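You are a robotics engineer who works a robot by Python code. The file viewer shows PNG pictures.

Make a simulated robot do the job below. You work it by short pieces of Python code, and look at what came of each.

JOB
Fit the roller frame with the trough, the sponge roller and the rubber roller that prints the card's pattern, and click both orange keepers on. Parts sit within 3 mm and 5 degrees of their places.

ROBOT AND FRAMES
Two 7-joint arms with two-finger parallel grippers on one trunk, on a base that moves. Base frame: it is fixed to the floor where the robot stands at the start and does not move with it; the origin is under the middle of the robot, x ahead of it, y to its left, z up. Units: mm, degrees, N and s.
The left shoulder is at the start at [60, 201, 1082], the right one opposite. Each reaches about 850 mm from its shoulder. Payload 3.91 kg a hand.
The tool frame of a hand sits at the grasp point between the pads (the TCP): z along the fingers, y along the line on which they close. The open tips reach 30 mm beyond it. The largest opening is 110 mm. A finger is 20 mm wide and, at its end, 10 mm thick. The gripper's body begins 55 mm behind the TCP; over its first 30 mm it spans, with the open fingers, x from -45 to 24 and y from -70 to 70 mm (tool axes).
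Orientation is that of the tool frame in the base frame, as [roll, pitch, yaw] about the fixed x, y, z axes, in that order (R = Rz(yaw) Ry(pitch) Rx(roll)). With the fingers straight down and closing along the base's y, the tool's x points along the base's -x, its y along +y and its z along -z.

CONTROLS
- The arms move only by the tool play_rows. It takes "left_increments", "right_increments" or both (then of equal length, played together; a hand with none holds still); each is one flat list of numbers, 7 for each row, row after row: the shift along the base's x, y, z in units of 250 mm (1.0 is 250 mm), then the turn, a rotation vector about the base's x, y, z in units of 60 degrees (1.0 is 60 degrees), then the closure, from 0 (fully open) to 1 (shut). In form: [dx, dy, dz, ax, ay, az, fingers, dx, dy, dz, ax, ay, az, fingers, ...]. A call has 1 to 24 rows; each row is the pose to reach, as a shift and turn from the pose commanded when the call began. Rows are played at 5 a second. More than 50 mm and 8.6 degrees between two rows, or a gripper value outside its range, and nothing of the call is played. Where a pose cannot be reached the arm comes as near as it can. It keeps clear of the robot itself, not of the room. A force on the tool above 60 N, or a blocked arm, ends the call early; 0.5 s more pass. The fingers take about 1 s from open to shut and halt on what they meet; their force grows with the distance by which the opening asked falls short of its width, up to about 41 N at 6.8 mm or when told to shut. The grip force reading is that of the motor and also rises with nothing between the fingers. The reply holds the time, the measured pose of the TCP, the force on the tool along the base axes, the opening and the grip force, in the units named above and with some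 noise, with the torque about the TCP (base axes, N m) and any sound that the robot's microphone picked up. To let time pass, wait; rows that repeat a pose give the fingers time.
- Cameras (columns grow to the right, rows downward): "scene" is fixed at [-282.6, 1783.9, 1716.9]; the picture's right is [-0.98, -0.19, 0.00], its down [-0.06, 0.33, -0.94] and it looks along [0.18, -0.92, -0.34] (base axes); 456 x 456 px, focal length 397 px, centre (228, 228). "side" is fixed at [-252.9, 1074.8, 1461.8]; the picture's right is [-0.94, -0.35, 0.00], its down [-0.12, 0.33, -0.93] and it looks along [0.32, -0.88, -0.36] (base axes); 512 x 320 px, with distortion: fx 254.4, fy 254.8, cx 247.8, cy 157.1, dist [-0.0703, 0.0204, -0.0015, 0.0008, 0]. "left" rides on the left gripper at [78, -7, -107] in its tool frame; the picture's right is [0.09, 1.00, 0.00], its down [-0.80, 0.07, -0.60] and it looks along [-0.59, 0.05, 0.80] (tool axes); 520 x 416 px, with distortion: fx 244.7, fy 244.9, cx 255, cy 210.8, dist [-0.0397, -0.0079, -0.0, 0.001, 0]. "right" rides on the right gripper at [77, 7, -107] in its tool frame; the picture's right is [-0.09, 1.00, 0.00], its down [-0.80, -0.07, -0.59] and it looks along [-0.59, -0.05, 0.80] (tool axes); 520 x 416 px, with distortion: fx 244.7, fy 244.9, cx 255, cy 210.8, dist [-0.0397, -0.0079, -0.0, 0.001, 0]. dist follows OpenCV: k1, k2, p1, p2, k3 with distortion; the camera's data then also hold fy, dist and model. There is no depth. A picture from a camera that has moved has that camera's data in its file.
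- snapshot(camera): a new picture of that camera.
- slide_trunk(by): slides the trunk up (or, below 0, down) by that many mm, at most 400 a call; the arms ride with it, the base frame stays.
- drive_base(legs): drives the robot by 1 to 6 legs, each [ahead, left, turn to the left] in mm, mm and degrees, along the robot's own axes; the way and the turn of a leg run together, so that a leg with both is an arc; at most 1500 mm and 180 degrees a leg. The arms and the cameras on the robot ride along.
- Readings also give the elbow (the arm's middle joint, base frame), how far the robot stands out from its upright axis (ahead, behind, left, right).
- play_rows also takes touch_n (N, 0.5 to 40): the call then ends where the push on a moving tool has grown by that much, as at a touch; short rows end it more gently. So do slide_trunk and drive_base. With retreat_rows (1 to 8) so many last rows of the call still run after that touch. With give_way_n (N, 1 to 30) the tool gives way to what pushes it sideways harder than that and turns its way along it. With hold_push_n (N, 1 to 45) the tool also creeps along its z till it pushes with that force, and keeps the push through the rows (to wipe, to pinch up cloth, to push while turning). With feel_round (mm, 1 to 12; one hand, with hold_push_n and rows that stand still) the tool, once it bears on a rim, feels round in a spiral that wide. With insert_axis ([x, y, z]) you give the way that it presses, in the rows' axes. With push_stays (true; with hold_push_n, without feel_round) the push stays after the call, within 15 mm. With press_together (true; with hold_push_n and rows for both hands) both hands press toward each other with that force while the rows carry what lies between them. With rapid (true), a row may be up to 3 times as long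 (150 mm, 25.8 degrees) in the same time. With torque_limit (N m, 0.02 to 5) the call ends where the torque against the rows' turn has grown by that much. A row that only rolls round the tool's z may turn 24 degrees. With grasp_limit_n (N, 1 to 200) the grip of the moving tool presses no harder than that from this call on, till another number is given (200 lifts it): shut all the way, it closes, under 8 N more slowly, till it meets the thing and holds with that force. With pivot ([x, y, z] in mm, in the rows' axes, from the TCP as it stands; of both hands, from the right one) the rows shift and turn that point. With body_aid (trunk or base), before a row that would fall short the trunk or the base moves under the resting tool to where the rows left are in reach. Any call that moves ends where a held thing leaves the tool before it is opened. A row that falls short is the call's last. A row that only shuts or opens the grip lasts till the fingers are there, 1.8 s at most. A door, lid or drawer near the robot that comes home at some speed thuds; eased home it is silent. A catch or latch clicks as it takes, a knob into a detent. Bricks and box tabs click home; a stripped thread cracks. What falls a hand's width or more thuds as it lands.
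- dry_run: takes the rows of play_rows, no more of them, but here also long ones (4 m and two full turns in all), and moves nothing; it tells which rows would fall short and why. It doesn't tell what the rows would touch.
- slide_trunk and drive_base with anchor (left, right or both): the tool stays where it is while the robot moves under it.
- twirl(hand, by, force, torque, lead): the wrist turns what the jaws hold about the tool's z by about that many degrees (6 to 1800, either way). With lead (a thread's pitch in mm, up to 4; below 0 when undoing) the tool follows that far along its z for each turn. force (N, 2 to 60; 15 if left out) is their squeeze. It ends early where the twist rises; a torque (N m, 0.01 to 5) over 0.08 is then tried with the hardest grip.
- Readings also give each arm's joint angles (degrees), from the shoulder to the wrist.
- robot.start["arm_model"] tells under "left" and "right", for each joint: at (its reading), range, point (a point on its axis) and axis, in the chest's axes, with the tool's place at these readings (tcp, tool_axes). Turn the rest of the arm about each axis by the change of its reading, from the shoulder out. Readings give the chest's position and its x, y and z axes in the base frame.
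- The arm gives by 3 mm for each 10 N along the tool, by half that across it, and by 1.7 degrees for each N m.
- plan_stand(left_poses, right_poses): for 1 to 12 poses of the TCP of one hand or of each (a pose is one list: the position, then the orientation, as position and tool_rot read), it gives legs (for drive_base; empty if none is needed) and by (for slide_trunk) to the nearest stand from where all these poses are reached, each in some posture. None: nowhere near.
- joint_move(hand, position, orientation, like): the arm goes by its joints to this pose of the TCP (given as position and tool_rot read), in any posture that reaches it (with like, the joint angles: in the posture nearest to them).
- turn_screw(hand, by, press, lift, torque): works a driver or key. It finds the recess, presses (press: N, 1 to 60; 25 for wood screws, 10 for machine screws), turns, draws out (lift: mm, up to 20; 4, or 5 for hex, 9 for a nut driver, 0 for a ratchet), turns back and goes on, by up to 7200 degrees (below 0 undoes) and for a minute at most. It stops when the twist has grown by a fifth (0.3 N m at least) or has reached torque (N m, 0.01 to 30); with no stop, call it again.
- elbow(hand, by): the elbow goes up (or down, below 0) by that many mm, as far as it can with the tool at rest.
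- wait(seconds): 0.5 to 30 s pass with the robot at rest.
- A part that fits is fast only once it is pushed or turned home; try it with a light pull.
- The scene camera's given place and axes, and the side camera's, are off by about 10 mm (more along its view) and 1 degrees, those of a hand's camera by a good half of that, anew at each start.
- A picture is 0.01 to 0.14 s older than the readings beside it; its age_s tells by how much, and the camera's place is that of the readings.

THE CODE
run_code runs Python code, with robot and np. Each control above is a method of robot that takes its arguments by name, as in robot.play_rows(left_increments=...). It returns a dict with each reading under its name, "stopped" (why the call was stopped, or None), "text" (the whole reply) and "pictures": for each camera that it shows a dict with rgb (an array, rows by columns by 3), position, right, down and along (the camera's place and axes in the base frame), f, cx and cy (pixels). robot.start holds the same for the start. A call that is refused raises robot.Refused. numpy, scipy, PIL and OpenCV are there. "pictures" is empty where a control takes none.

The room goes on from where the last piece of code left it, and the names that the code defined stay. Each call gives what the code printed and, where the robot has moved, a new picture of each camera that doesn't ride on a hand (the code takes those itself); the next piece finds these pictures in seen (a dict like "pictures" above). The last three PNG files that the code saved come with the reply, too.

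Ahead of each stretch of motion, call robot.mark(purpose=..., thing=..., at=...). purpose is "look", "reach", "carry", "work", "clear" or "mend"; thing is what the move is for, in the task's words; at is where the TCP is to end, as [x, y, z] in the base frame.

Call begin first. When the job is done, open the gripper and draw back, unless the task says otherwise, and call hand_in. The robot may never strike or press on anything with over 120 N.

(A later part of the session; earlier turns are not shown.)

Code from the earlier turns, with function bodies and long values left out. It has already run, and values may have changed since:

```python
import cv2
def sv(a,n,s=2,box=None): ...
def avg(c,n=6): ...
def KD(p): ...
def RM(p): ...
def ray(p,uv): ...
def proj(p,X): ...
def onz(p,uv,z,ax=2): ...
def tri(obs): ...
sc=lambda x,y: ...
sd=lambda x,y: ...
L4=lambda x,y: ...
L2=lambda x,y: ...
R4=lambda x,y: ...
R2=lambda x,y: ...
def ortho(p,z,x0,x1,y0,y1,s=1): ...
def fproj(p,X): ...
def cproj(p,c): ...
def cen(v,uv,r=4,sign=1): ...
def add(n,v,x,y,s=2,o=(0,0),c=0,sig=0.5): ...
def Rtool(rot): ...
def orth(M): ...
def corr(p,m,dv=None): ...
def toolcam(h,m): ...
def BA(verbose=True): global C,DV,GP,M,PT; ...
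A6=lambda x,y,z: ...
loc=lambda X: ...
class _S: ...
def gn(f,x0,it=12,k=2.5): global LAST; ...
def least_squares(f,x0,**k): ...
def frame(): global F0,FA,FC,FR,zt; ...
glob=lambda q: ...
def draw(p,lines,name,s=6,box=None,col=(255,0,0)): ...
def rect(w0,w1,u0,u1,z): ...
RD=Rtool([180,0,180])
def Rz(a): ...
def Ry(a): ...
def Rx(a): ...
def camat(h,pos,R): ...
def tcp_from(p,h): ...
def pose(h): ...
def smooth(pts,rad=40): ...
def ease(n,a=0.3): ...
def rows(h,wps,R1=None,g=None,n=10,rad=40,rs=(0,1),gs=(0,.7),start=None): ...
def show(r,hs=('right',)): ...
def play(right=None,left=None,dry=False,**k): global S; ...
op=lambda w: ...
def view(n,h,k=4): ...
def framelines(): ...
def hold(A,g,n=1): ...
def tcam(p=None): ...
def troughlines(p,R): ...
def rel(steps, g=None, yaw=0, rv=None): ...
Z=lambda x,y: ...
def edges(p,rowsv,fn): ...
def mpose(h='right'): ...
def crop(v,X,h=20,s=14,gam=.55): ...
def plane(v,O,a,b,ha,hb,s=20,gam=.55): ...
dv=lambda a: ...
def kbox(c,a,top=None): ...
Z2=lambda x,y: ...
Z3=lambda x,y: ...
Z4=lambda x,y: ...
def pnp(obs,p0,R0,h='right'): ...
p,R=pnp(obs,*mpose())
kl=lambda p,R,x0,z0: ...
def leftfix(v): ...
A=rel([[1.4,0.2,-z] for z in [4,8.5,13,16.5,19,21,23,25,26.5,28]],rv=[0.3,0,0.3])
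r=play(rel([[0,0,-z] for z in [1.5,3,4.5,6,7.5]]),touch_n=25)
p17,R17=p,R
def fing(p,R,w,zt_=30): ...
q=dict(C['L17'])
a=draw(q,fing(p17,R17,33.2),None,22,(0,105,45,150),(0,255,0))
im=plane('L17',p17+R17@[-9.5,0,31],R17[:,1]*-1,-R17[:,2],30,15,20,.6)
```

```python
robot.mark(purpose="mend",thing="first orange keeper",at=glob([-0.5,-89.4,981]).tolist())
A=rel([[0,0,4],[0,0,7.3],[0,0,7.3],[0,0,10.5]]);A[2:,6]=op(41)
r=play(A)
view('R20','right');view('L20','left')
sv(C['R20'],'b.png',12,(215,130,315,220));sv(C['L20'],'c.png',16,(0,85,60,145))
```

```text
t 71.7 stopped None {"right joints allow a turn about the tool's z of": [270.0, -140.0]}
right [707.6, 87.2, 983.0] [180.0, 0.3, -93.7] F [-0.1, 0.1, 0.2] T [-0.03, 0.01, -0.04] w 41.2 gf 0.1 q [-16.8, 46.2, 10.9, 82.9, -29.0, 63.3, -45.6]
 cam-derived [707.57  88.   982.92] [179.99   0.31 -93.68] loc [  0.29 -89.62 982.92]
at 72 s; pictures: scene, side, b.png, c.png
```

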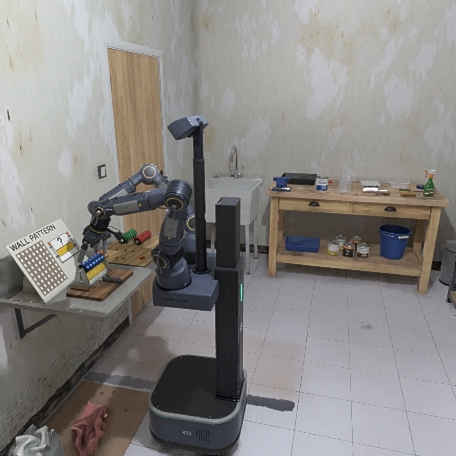

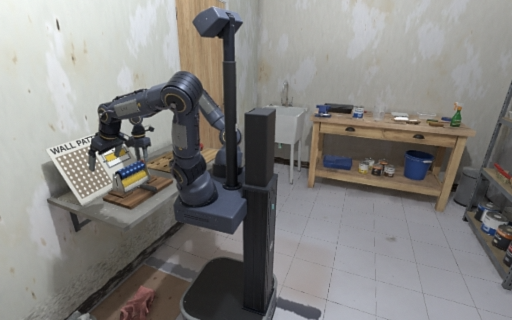

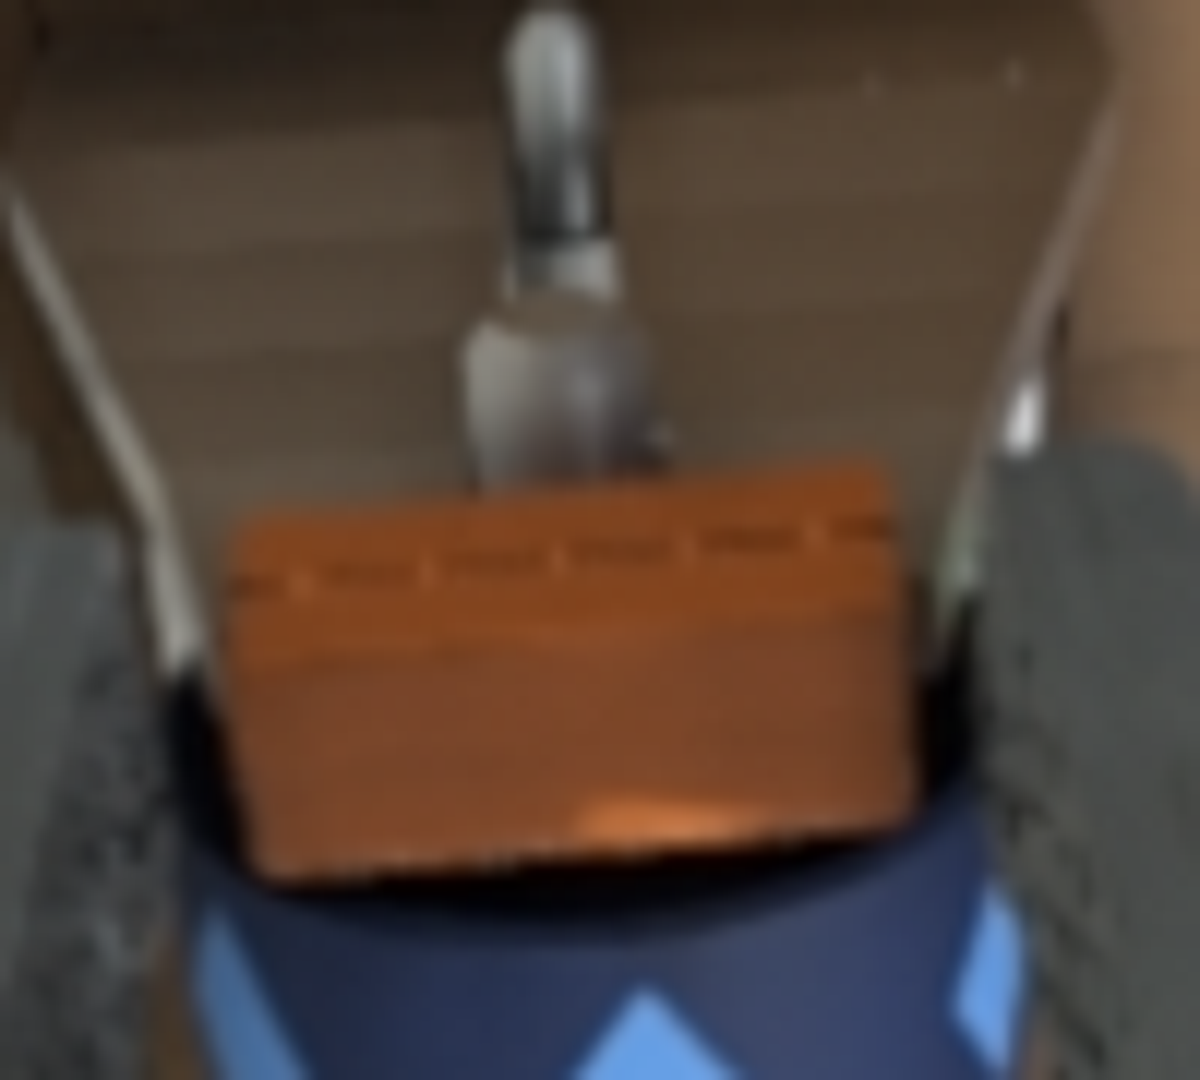

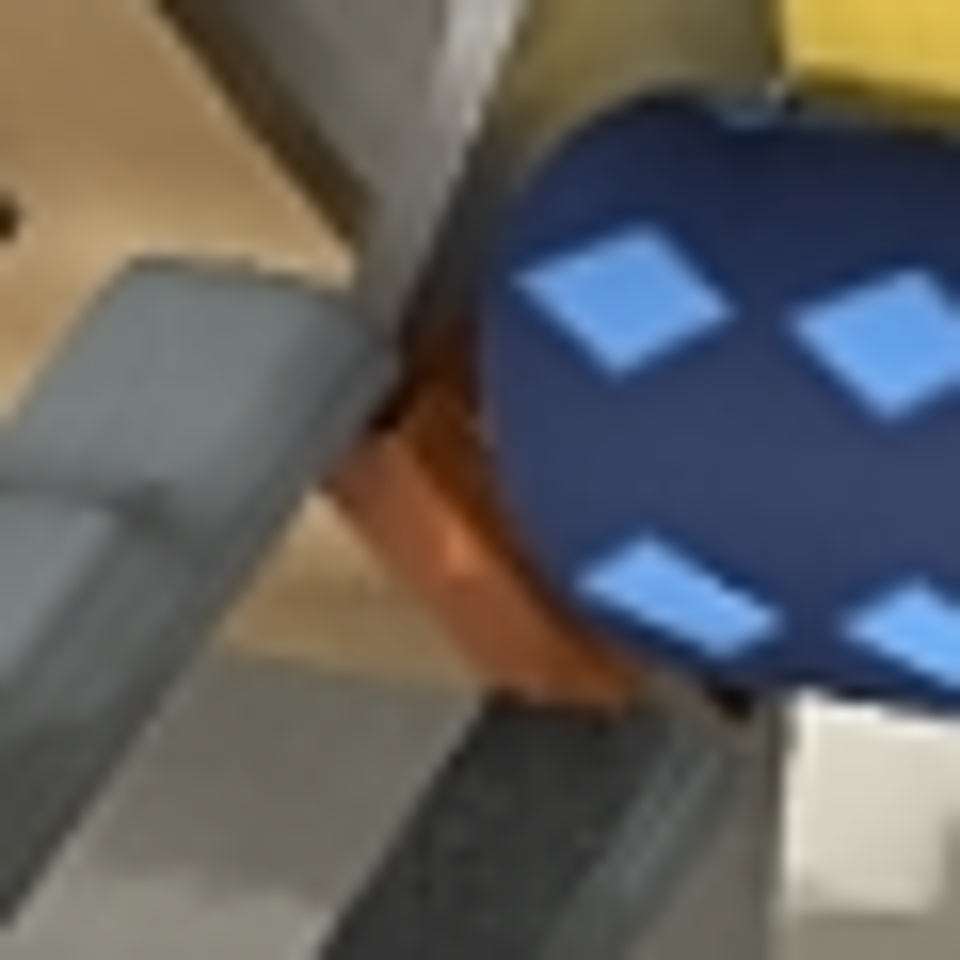

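```python
robot.mark(purpose="work",thing="first orange keeper",at=glob([-0.5,-89.4,979]).tolist())
r=play(rel([[-0.2,0,-0.5]],1),grasp_limit_n=40)
view('R21','right');sv(C['R21'],'a.png',12,(215,130,315,220))
if 31<r['right_gripper_width']<35:
    r=play(rel([[0,0,-z] for z in [2,4,6,8,10]]),touch_n=25)
    view('R22','right');view('L22','left')
    sv(C['R22'],'b.png',12,(215,130,315,220));sv(C['L22'],'c.png',16,(0,85,60,145))
```

```text
t 72.5 stopped None {"right joints allow a turn about the tool's z of": [270.0, -140.0]}
right [706.8, 88.0, 980.7] [-180.0, 0.4, -93.7] F [0.5, 1.1, 1.0] T [0.02, 0.0, 0.02] w 32.8 gf 41.1 q [-16.7, 46.2, 10.9, 83.1, -29.0, 63.2, -45.6]
 cam-derived [706.83  88.13 981.6 ] [179.95   0.38 -93.63] loc [ -0.45 -89.53 981.6 ]
t 73.8 stopped None {"right joints allow a turn about the tool's z of": [270.0, -140.0], 'heard': 'snap'}
right [707.0, 87.8, 978.9] [-180.0, 0.4, -93.7] F [-1.8, -0.5, 19.4] T [-0.03, 0.17, -0.04] w 32.8 gf 40.7 q [-16.7, 46.5, 10.9, 82.9, -29.1, 63.0, -45.6]
 cam-derived [706.81  87.9  978.5 ] [179.93   0.37 -93.79] loc [ -0.45 -89.77 978.5 ]
at 74 s; pictures: scene, side, a.png, b.png, c.png
```

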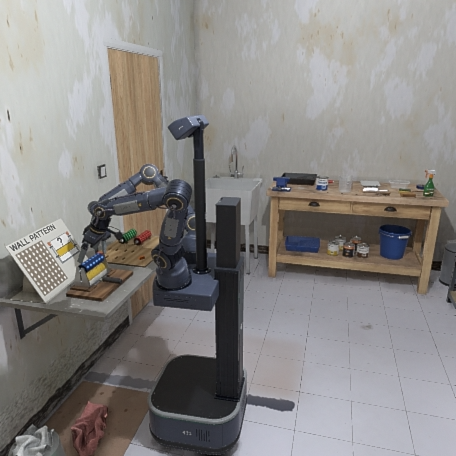

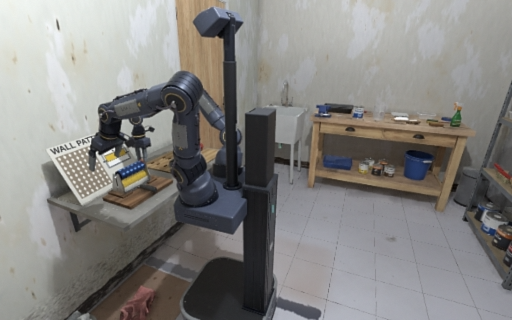

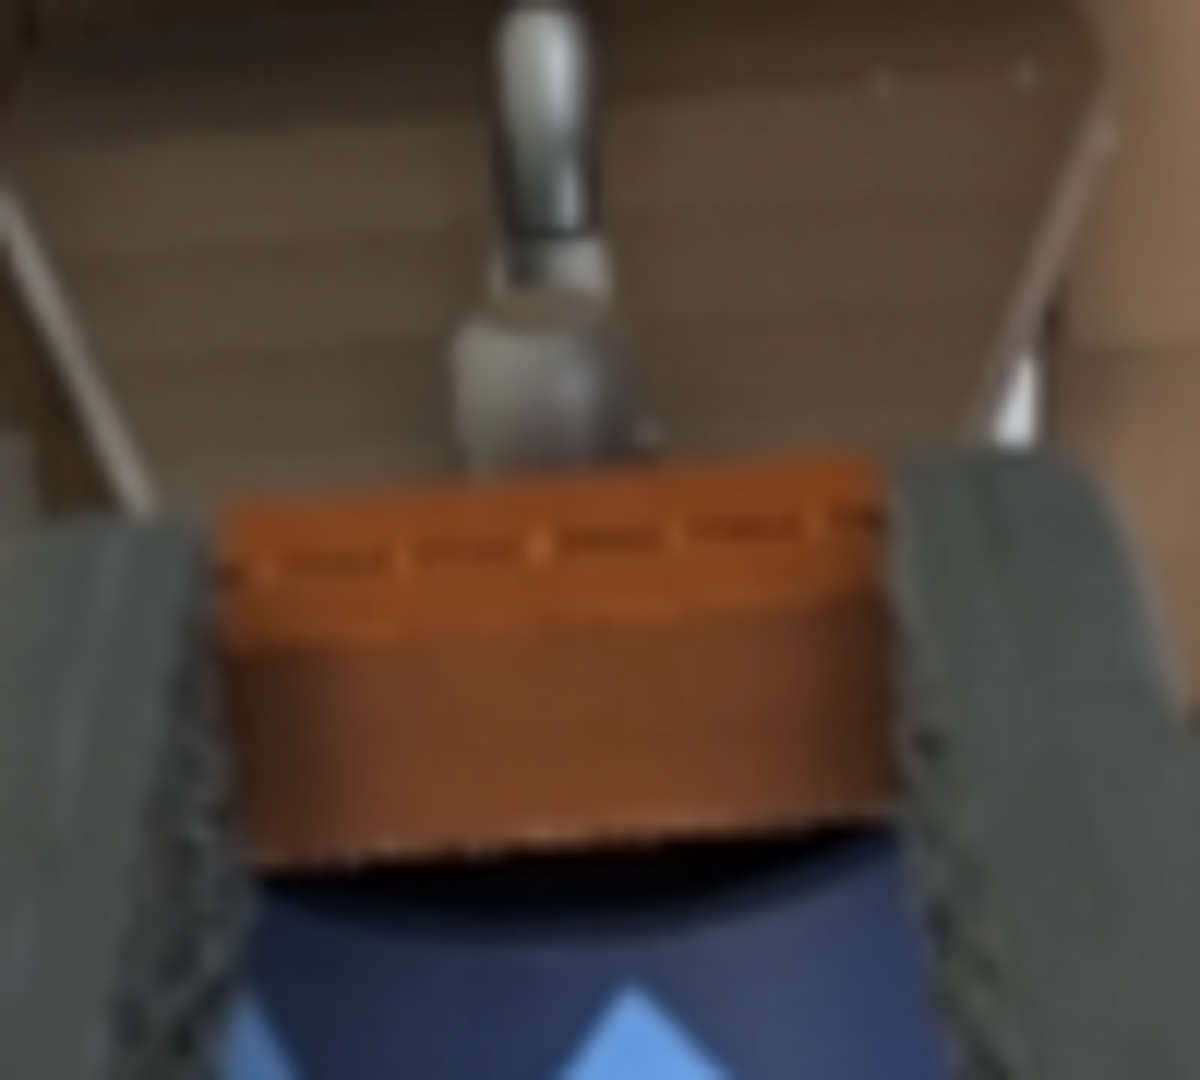

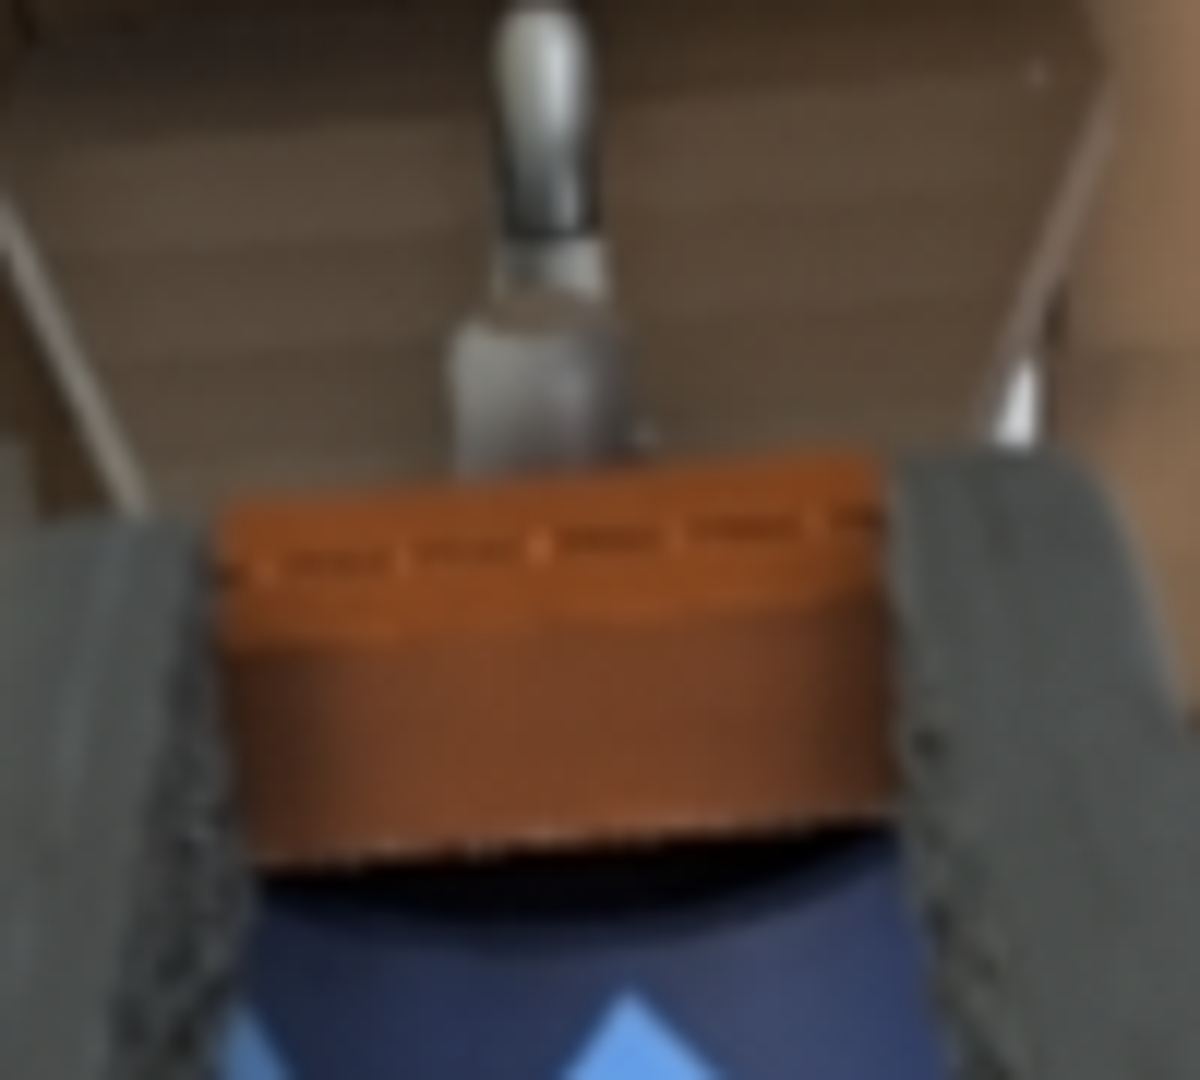

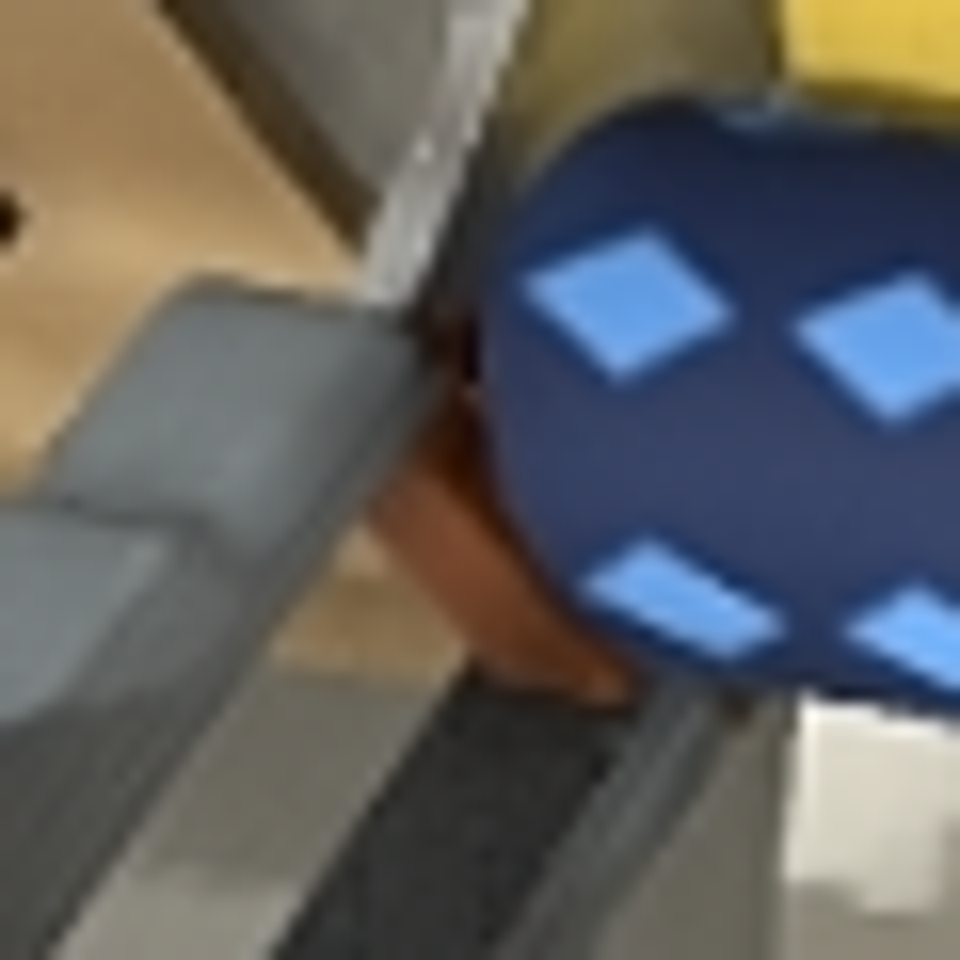

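```python
r=play(rel([[0,0,z] for z in [4,8,9.9,9.9,9.9]]))
view('R23','right');view('L23','left')
sv(C['R23'],'b.png',12,(215,130,315,220));sv(C['L23'],'c.png',16,(0,85,60,145))
```

```text
t 75.7 stopped None {'left_mean force': [0.1, -0.15, -0.08], 'right_mean force': [-0.06, 1.42, 0.0], "right joints allow a turn about the tool's z of": [270.0, -140.0], 'heard': 'pop'}
right [708.0, 87.6, 981.9] [180.0, 0.3, -93.7] F [0.5, 0.6, -0.3] T [0.0, -0.01, -0.01] w 32.8 gf 40.7 q [-16.8, 46.1, 10.9, 83.0, -29.0, 63.4, -45.7]
 cam-derived [706.52  87.04 982.64] [-179.91    0.39  -93.64] loc [ -0.68 -90.64 982.64]
at 76 s; pictures: scene, side, b.png, c.png
```

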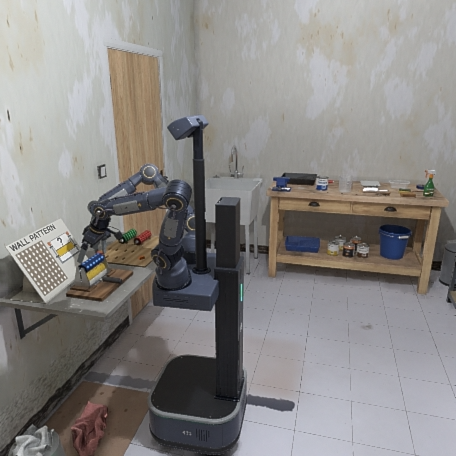

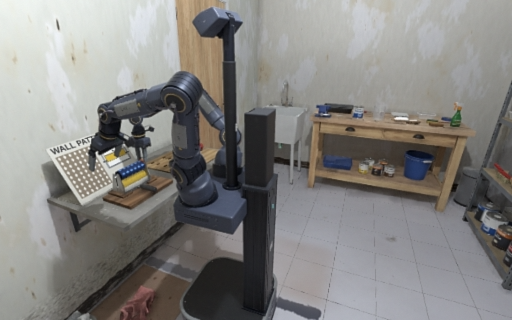

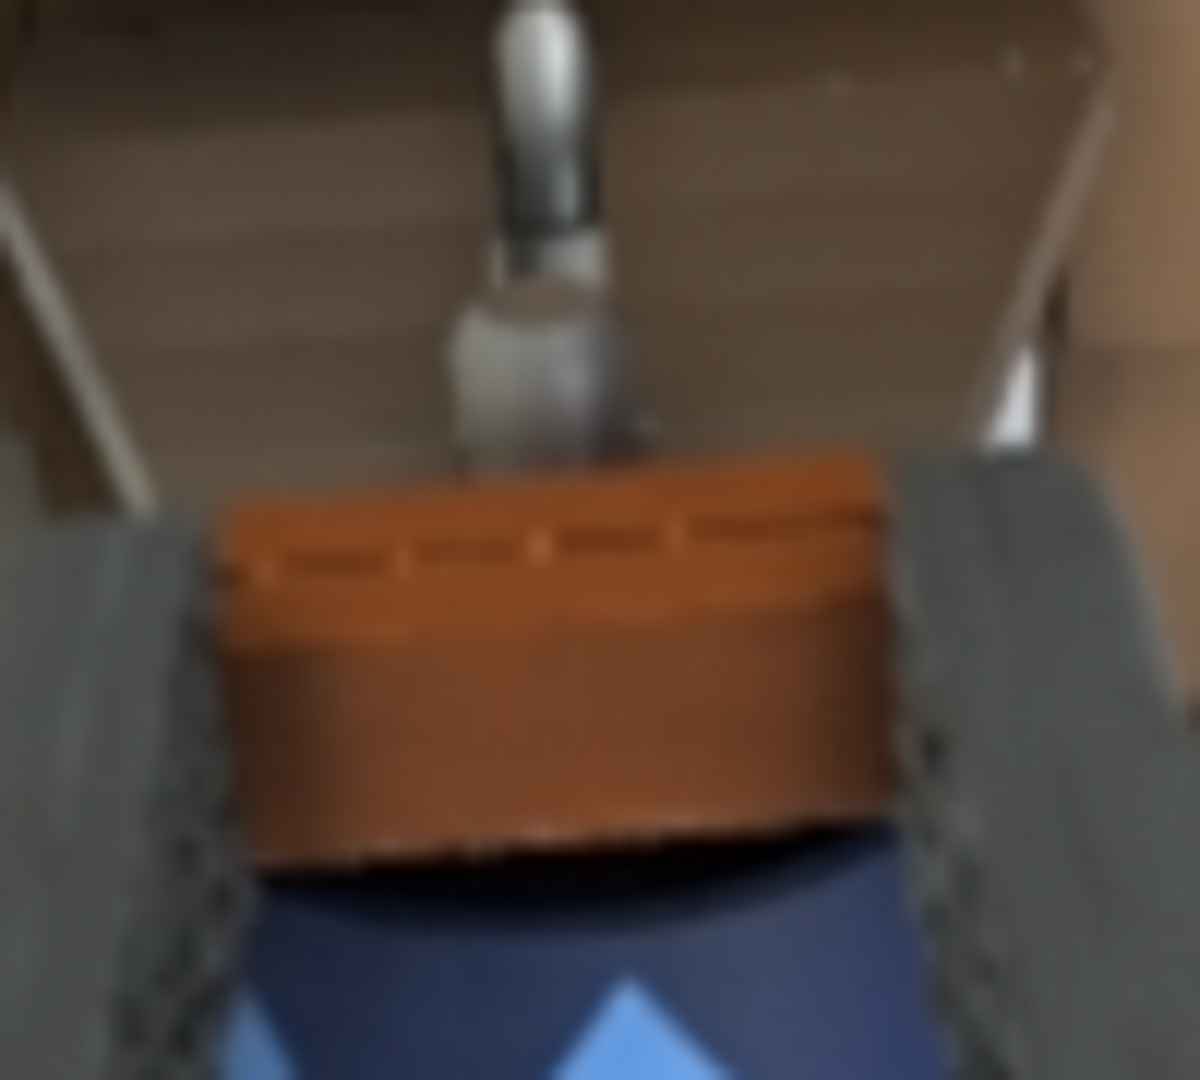

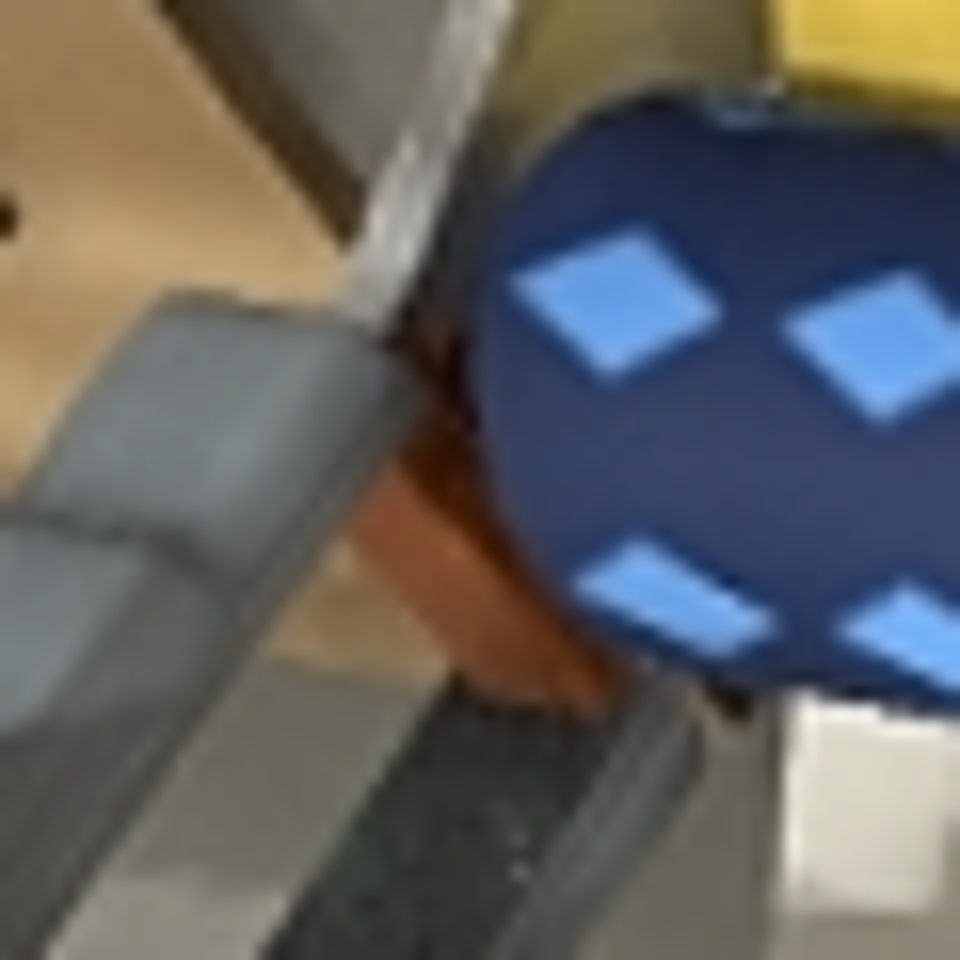

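```python
robot.mark(purpose="mend",thing="first orange keeper",at=glob([-0.5,-89.4,979]).tolist())
r=play(rel([[0.1,0.3,5],[0.2,0.4,11],[0.2,0.4,14]]))
robot.mark(purpose="work",thing="first orange keeper",at=glob([-0.5,-89.4,979]).tolist())
r=play(rel([[0,0,-z] for z in [3.5,7,9.5,12,14,15.5,17,18.5,20,21.5,21.5]]),touch_n=25)
view('R24','right');view('L24','left')
sv(C['R24'],'b.png',12,(215,130,315,220));sv(C['L24'],'c.png',16,(0,85,60,145))
```

```text
t 77.2 stopped None {"right joints allow a turn about the tool's z of": [270.0, -140.0]}
right [706.8, 88.3, 993.4] [180.0, 0.3, -93.7] F [0.0, 0.4, 0.1] T [0.0, -0.03, -0.04] w 32.8 gf 40.7 q [-17.1, 45.3, 11.2, 82.1, -28.5, 65.2, -46.0]
 cam-derived [707.48  87.67 993.51] [179.99   0.3  -93.68] loc [  0.23 -89.95 993.51]
t 79.6 stopped None {"right joints allow a turn about the tool's z of": [270.0, -140.0], 'heard': 'snap'}
right [707.4, 88.3, 978.5] [180.0, 0.3, -93.7] F [-1.8, -2.9, 16.2] T [-0.03, 0.12, 0.07] w 32.8 gf 40.6 q [-16.7, 46.6, 10.8, 82.8, -29.1, 63.2, -45.7]
 cam-derived [706.94  87.47 979.46] [-179.94    0.19  -93.64] loc [ -0.3  -90.19 979.46]
at 80 s; pictures: scene, side, b.png, c.png
```

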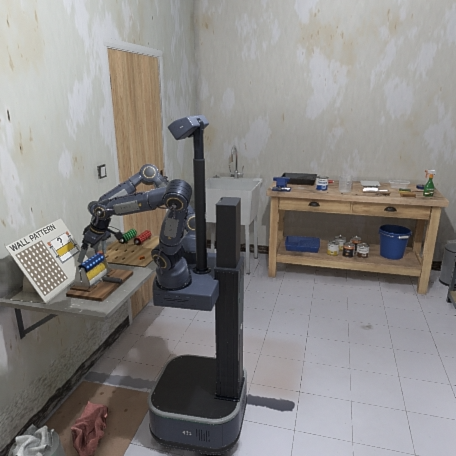

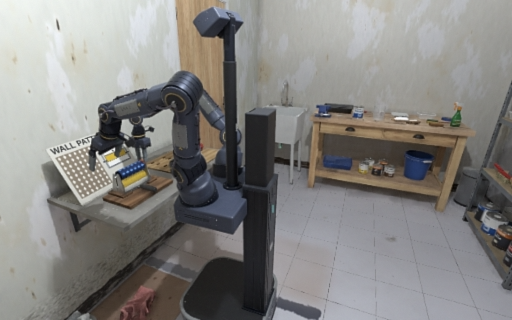

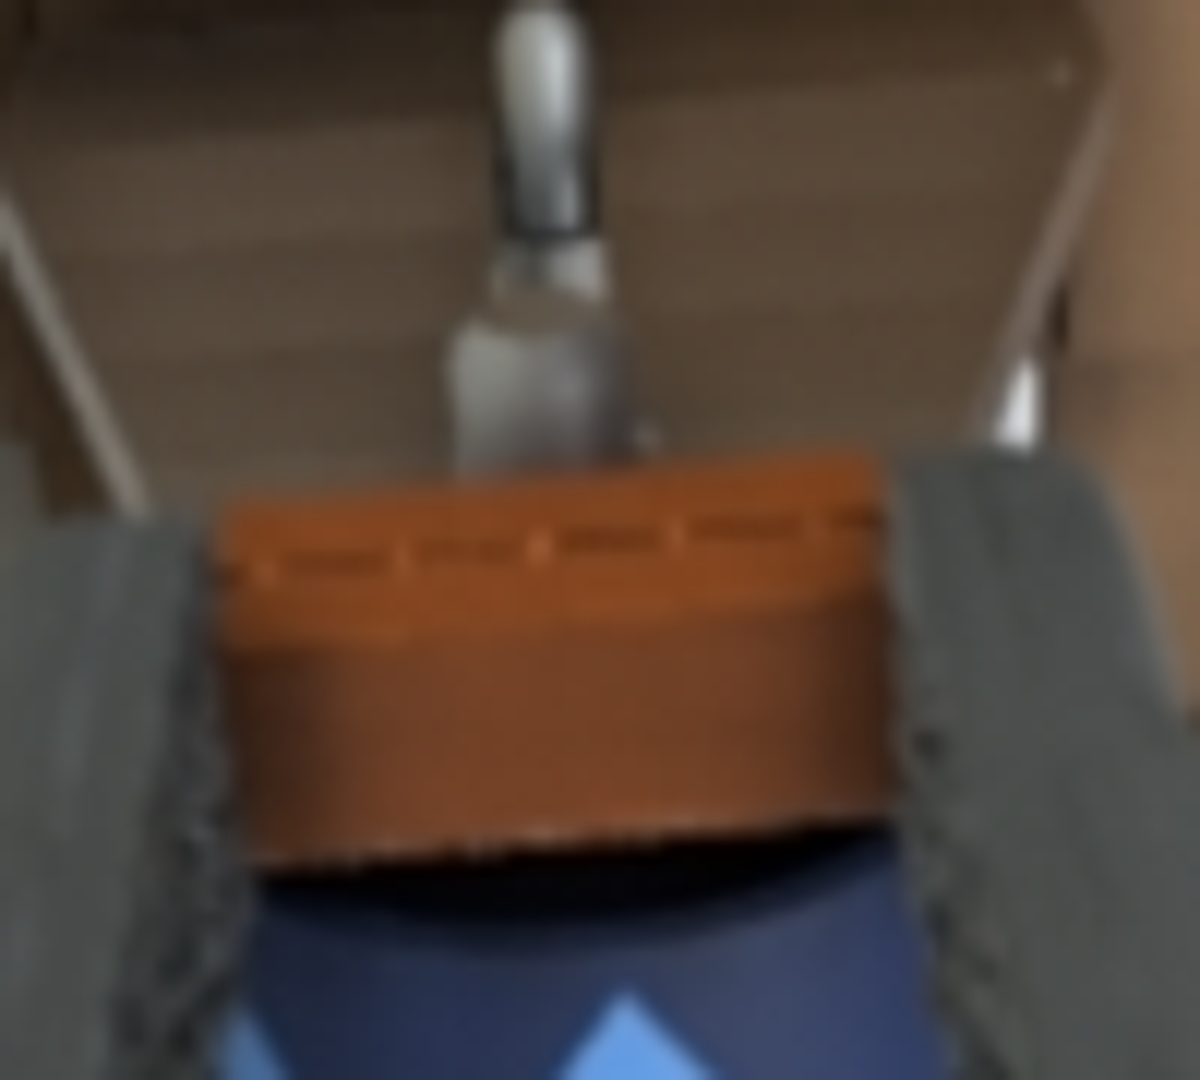

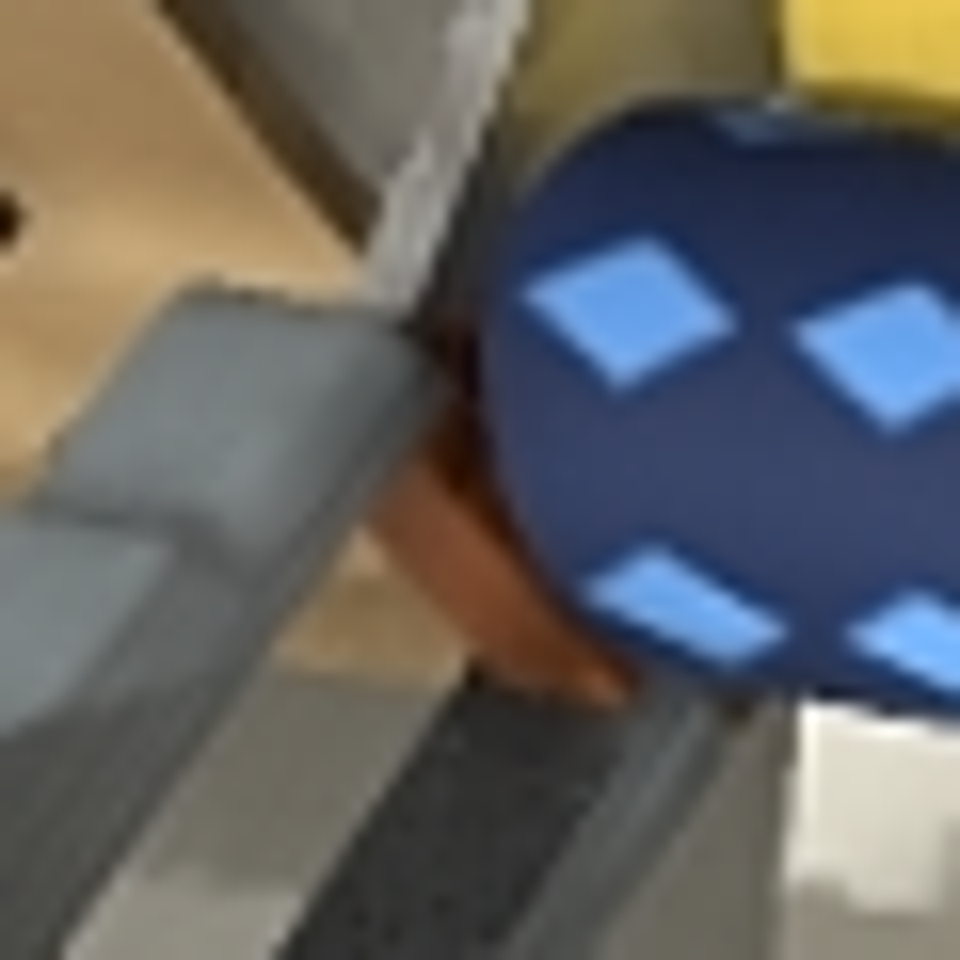

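```python
r=play(rel([[0,0,z] for z in [.8,1.6,2.4,3.2,4,4,4]]))
```

```text
t 81.1 stopped None {'left_mean force': [-0.22, 0.07, -0.31], 'right_mean force': [-1.44, -2.4, 8.62], "right joints allow a turn about the tool's z of": [270.0, -140.0]}
right [707.4, 88.3, 978.5] [180.0, 0.3, -93.7] F [-1.0, -1.6, 8.2] T [0.01, 0.08, 0.03] w 32.8 gf 41.2 q [-16.8, 46.5, 10.8, 82.8, -29.0, 63.2, -45.7]
 cam-derived [706.99  87.44 979.53] [179.99   0.17 -93.63] loc [ -0.24 -90.21 979.53]
at 81 s; pictures: scene, side
```

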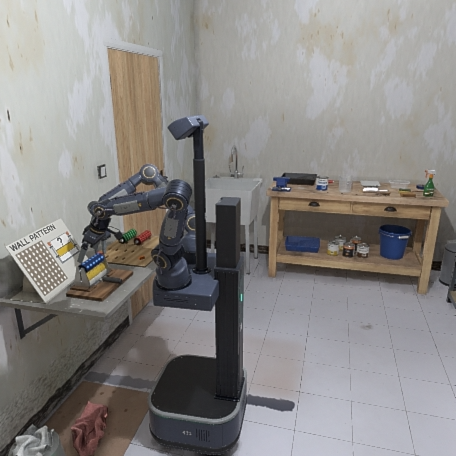

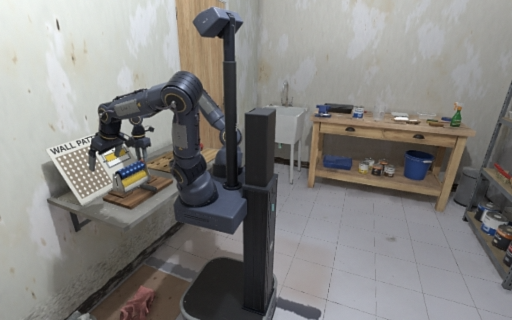

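```python
r=play(rel([[-0.1,-0.15,z] for z in [.7,1.4,2.0,2.6,2.6,2.6]]))
```

```text
t 82.4 stopped None {'left_mean force': [0.13, -0.27, 0.14], 'right_mean force': [-0.08, -1.74, 2.12], "right joints allow a turn about the tool's z of": [270.0, -140.0]}
right [707.5, 88.4, 978.5] [179.9, 0.3, -93.7] F [-0.4, -1.7, 2.9] T [0.0, 0.03, 0.05] w 32.8 gf 40.9 q [-16.8, 46.4, 10.8, 82.9, -29.0, 63.2, -45.7]
 cam-derived [707.04  87.51 979.51] [179.97   0.15 -93.62] loc [ -0.2  -90.13 979.51]
at 82 s; pictures: scene, side
```

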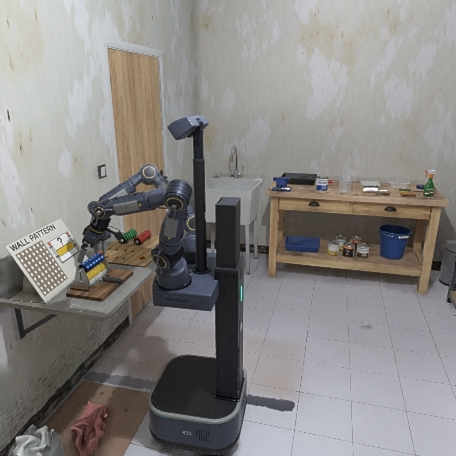

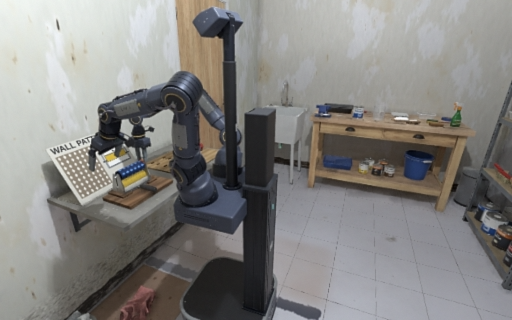

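```python
r=play(rel([[0,-0.1,z] for z in [.35,.7,1.0,1.3,1.3,1.3]]))
```

```text
t 83.7 stopped None {'left_mean force': [0.27, 0.21, 0.23], 'right_mean force': [0.53, -2.01, -1.33], "right joints allow a turn about the tool's z of": [270.0, -140.0]}
right [707.5, 88.4, 978.5] [179.9, 0.3, -93.7] F [0.3, -0.8, -1.4] T [-0.01, -0.02, -0.01] w 32.8 gf 40.9 q [-16.8, 46.4, 10.8, 82.9, -29.0, 63.2, -45.6]
 cam-derived [707.03  87.61 979.5 ] [179.97   0.15 -93.62] loc [ -0.22 -90.03 979.5 ]
at 84 s; pictures: scene, side
```

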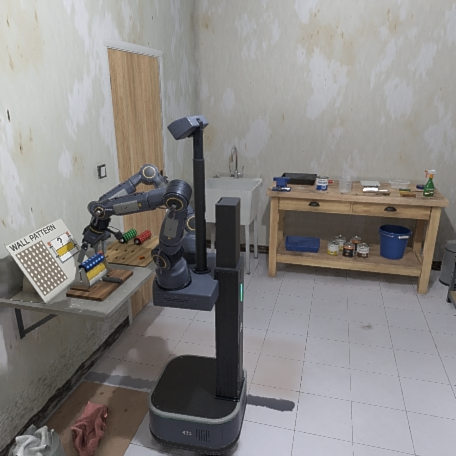

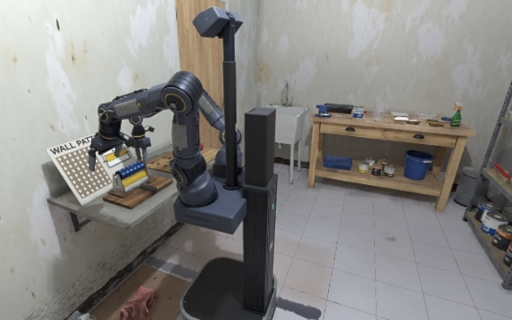

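```python
r=play(rel([[0,-0.15,z] for z in [.25,.5,.5,.5]]))
```

```text
t 84.6 stopped None {'left_mean force': [0.13, -0.15, -0.05], 'right_mean force': [-0.01, -1.12, -3.13], "right joints allow a turn about the tool's z of": [270.0, -140.0]}
right [707.4, 88.7, 979.0] [179.9, 0.2, -93.7] F [0.3, -0.6, -2.7] T [0.01, 0.01, 0.0] w 32.8 gf 40.9 q [-16.9, 46.4, 10.8, 82.9, -29.0, 63.3, -45.6]
 cam-derived [706.09  88.38 980.43] [179.94   0.25 -93.69] loc [ -1.21 -89.34 980.43]
at 85 s; pictures: scene, side
```

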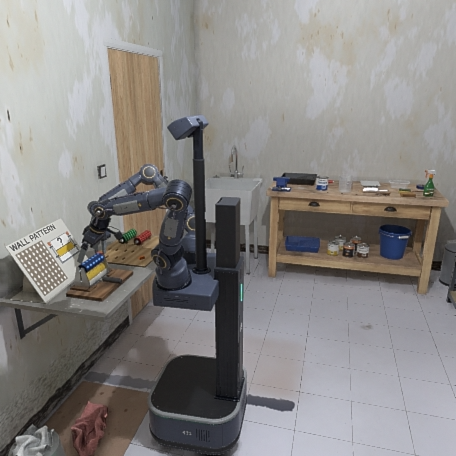

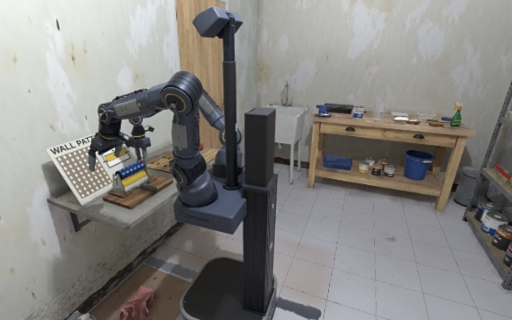

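```python
robot.mark(purpose="clear",thing="first orange keeper",at=glob([-0.5,-90,1020]).tolist())
A=rel([[0,0,-1.0],[0,0,-1.0]]);A[1,6]=op(50)
r=play(A)
view('R25','right');sv(C['R25'],'c.png',10,(215,130,315,220))
RA=Rz(-36.6)@RD;kg=PT['kA']+2.5*RA[:,0]
robot.mark(purpose="reach",thing="second orange keeper",at=[float(kg[0]),float(kg[1]),868.3])
p,R=mpose()
A=rows('right',[[p[0],p[1]-2,1030],[kg[0]+10,kg[1]+20,975],[kg[0],kg[1],895]],RA,None,n=22,rad=45,start=(p,R),rs=(.06,1))
play(A,dry=True)
r=play(A)
view('R26','right');view('L26','left')
sv(C['R26'],'a.png',10,(195,115,325,215));sv(C['L26'],'b.png',7,(0,60,190,190))
```

```text
t 85.6 stopped None {"right joints allow a turn about the tool's z of": [270.0, -140.0]}
right [707.4, 88.8, 979.4] [179.9, 0.2, -93.7] F [1.0, -0.7, -0.6] T [0.0, 0.02, -0.01] w 50.0 gf 0.1 q [-16.9, 46.5, 10.8, 82.7, -29.0, 63.4, -45.6]
 cam-derived [706.36  88.53 980.38] [179.89   0.22 -93.67] loc [ -0.95 -89.16 980.38]
right max step 22.9 mm 8.5 deg
every row is in reach
t 90.3 stopped None {"right joints allow a turn about the tool's z of": [200.0, -250.0]}
right [591.8, -147.0, 893.7] [-179.7, -0.2, 143.4] F [0.4, -0.1, -0.5] T [0.01, 0.0, -0.01] w 50.0 gf 0.0 q [-9.0, 30.2, -22.3, 117.4, -17.0, 32.1, 40.5]
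 cam-derived [ 592.35 -147.55  894.5 ] [-179.74   -0.17  143.57] loc [ -98.55 -332.49  894.5 ]
at 90 s; pictures: scene, side, c.png, a.png, b.png
```

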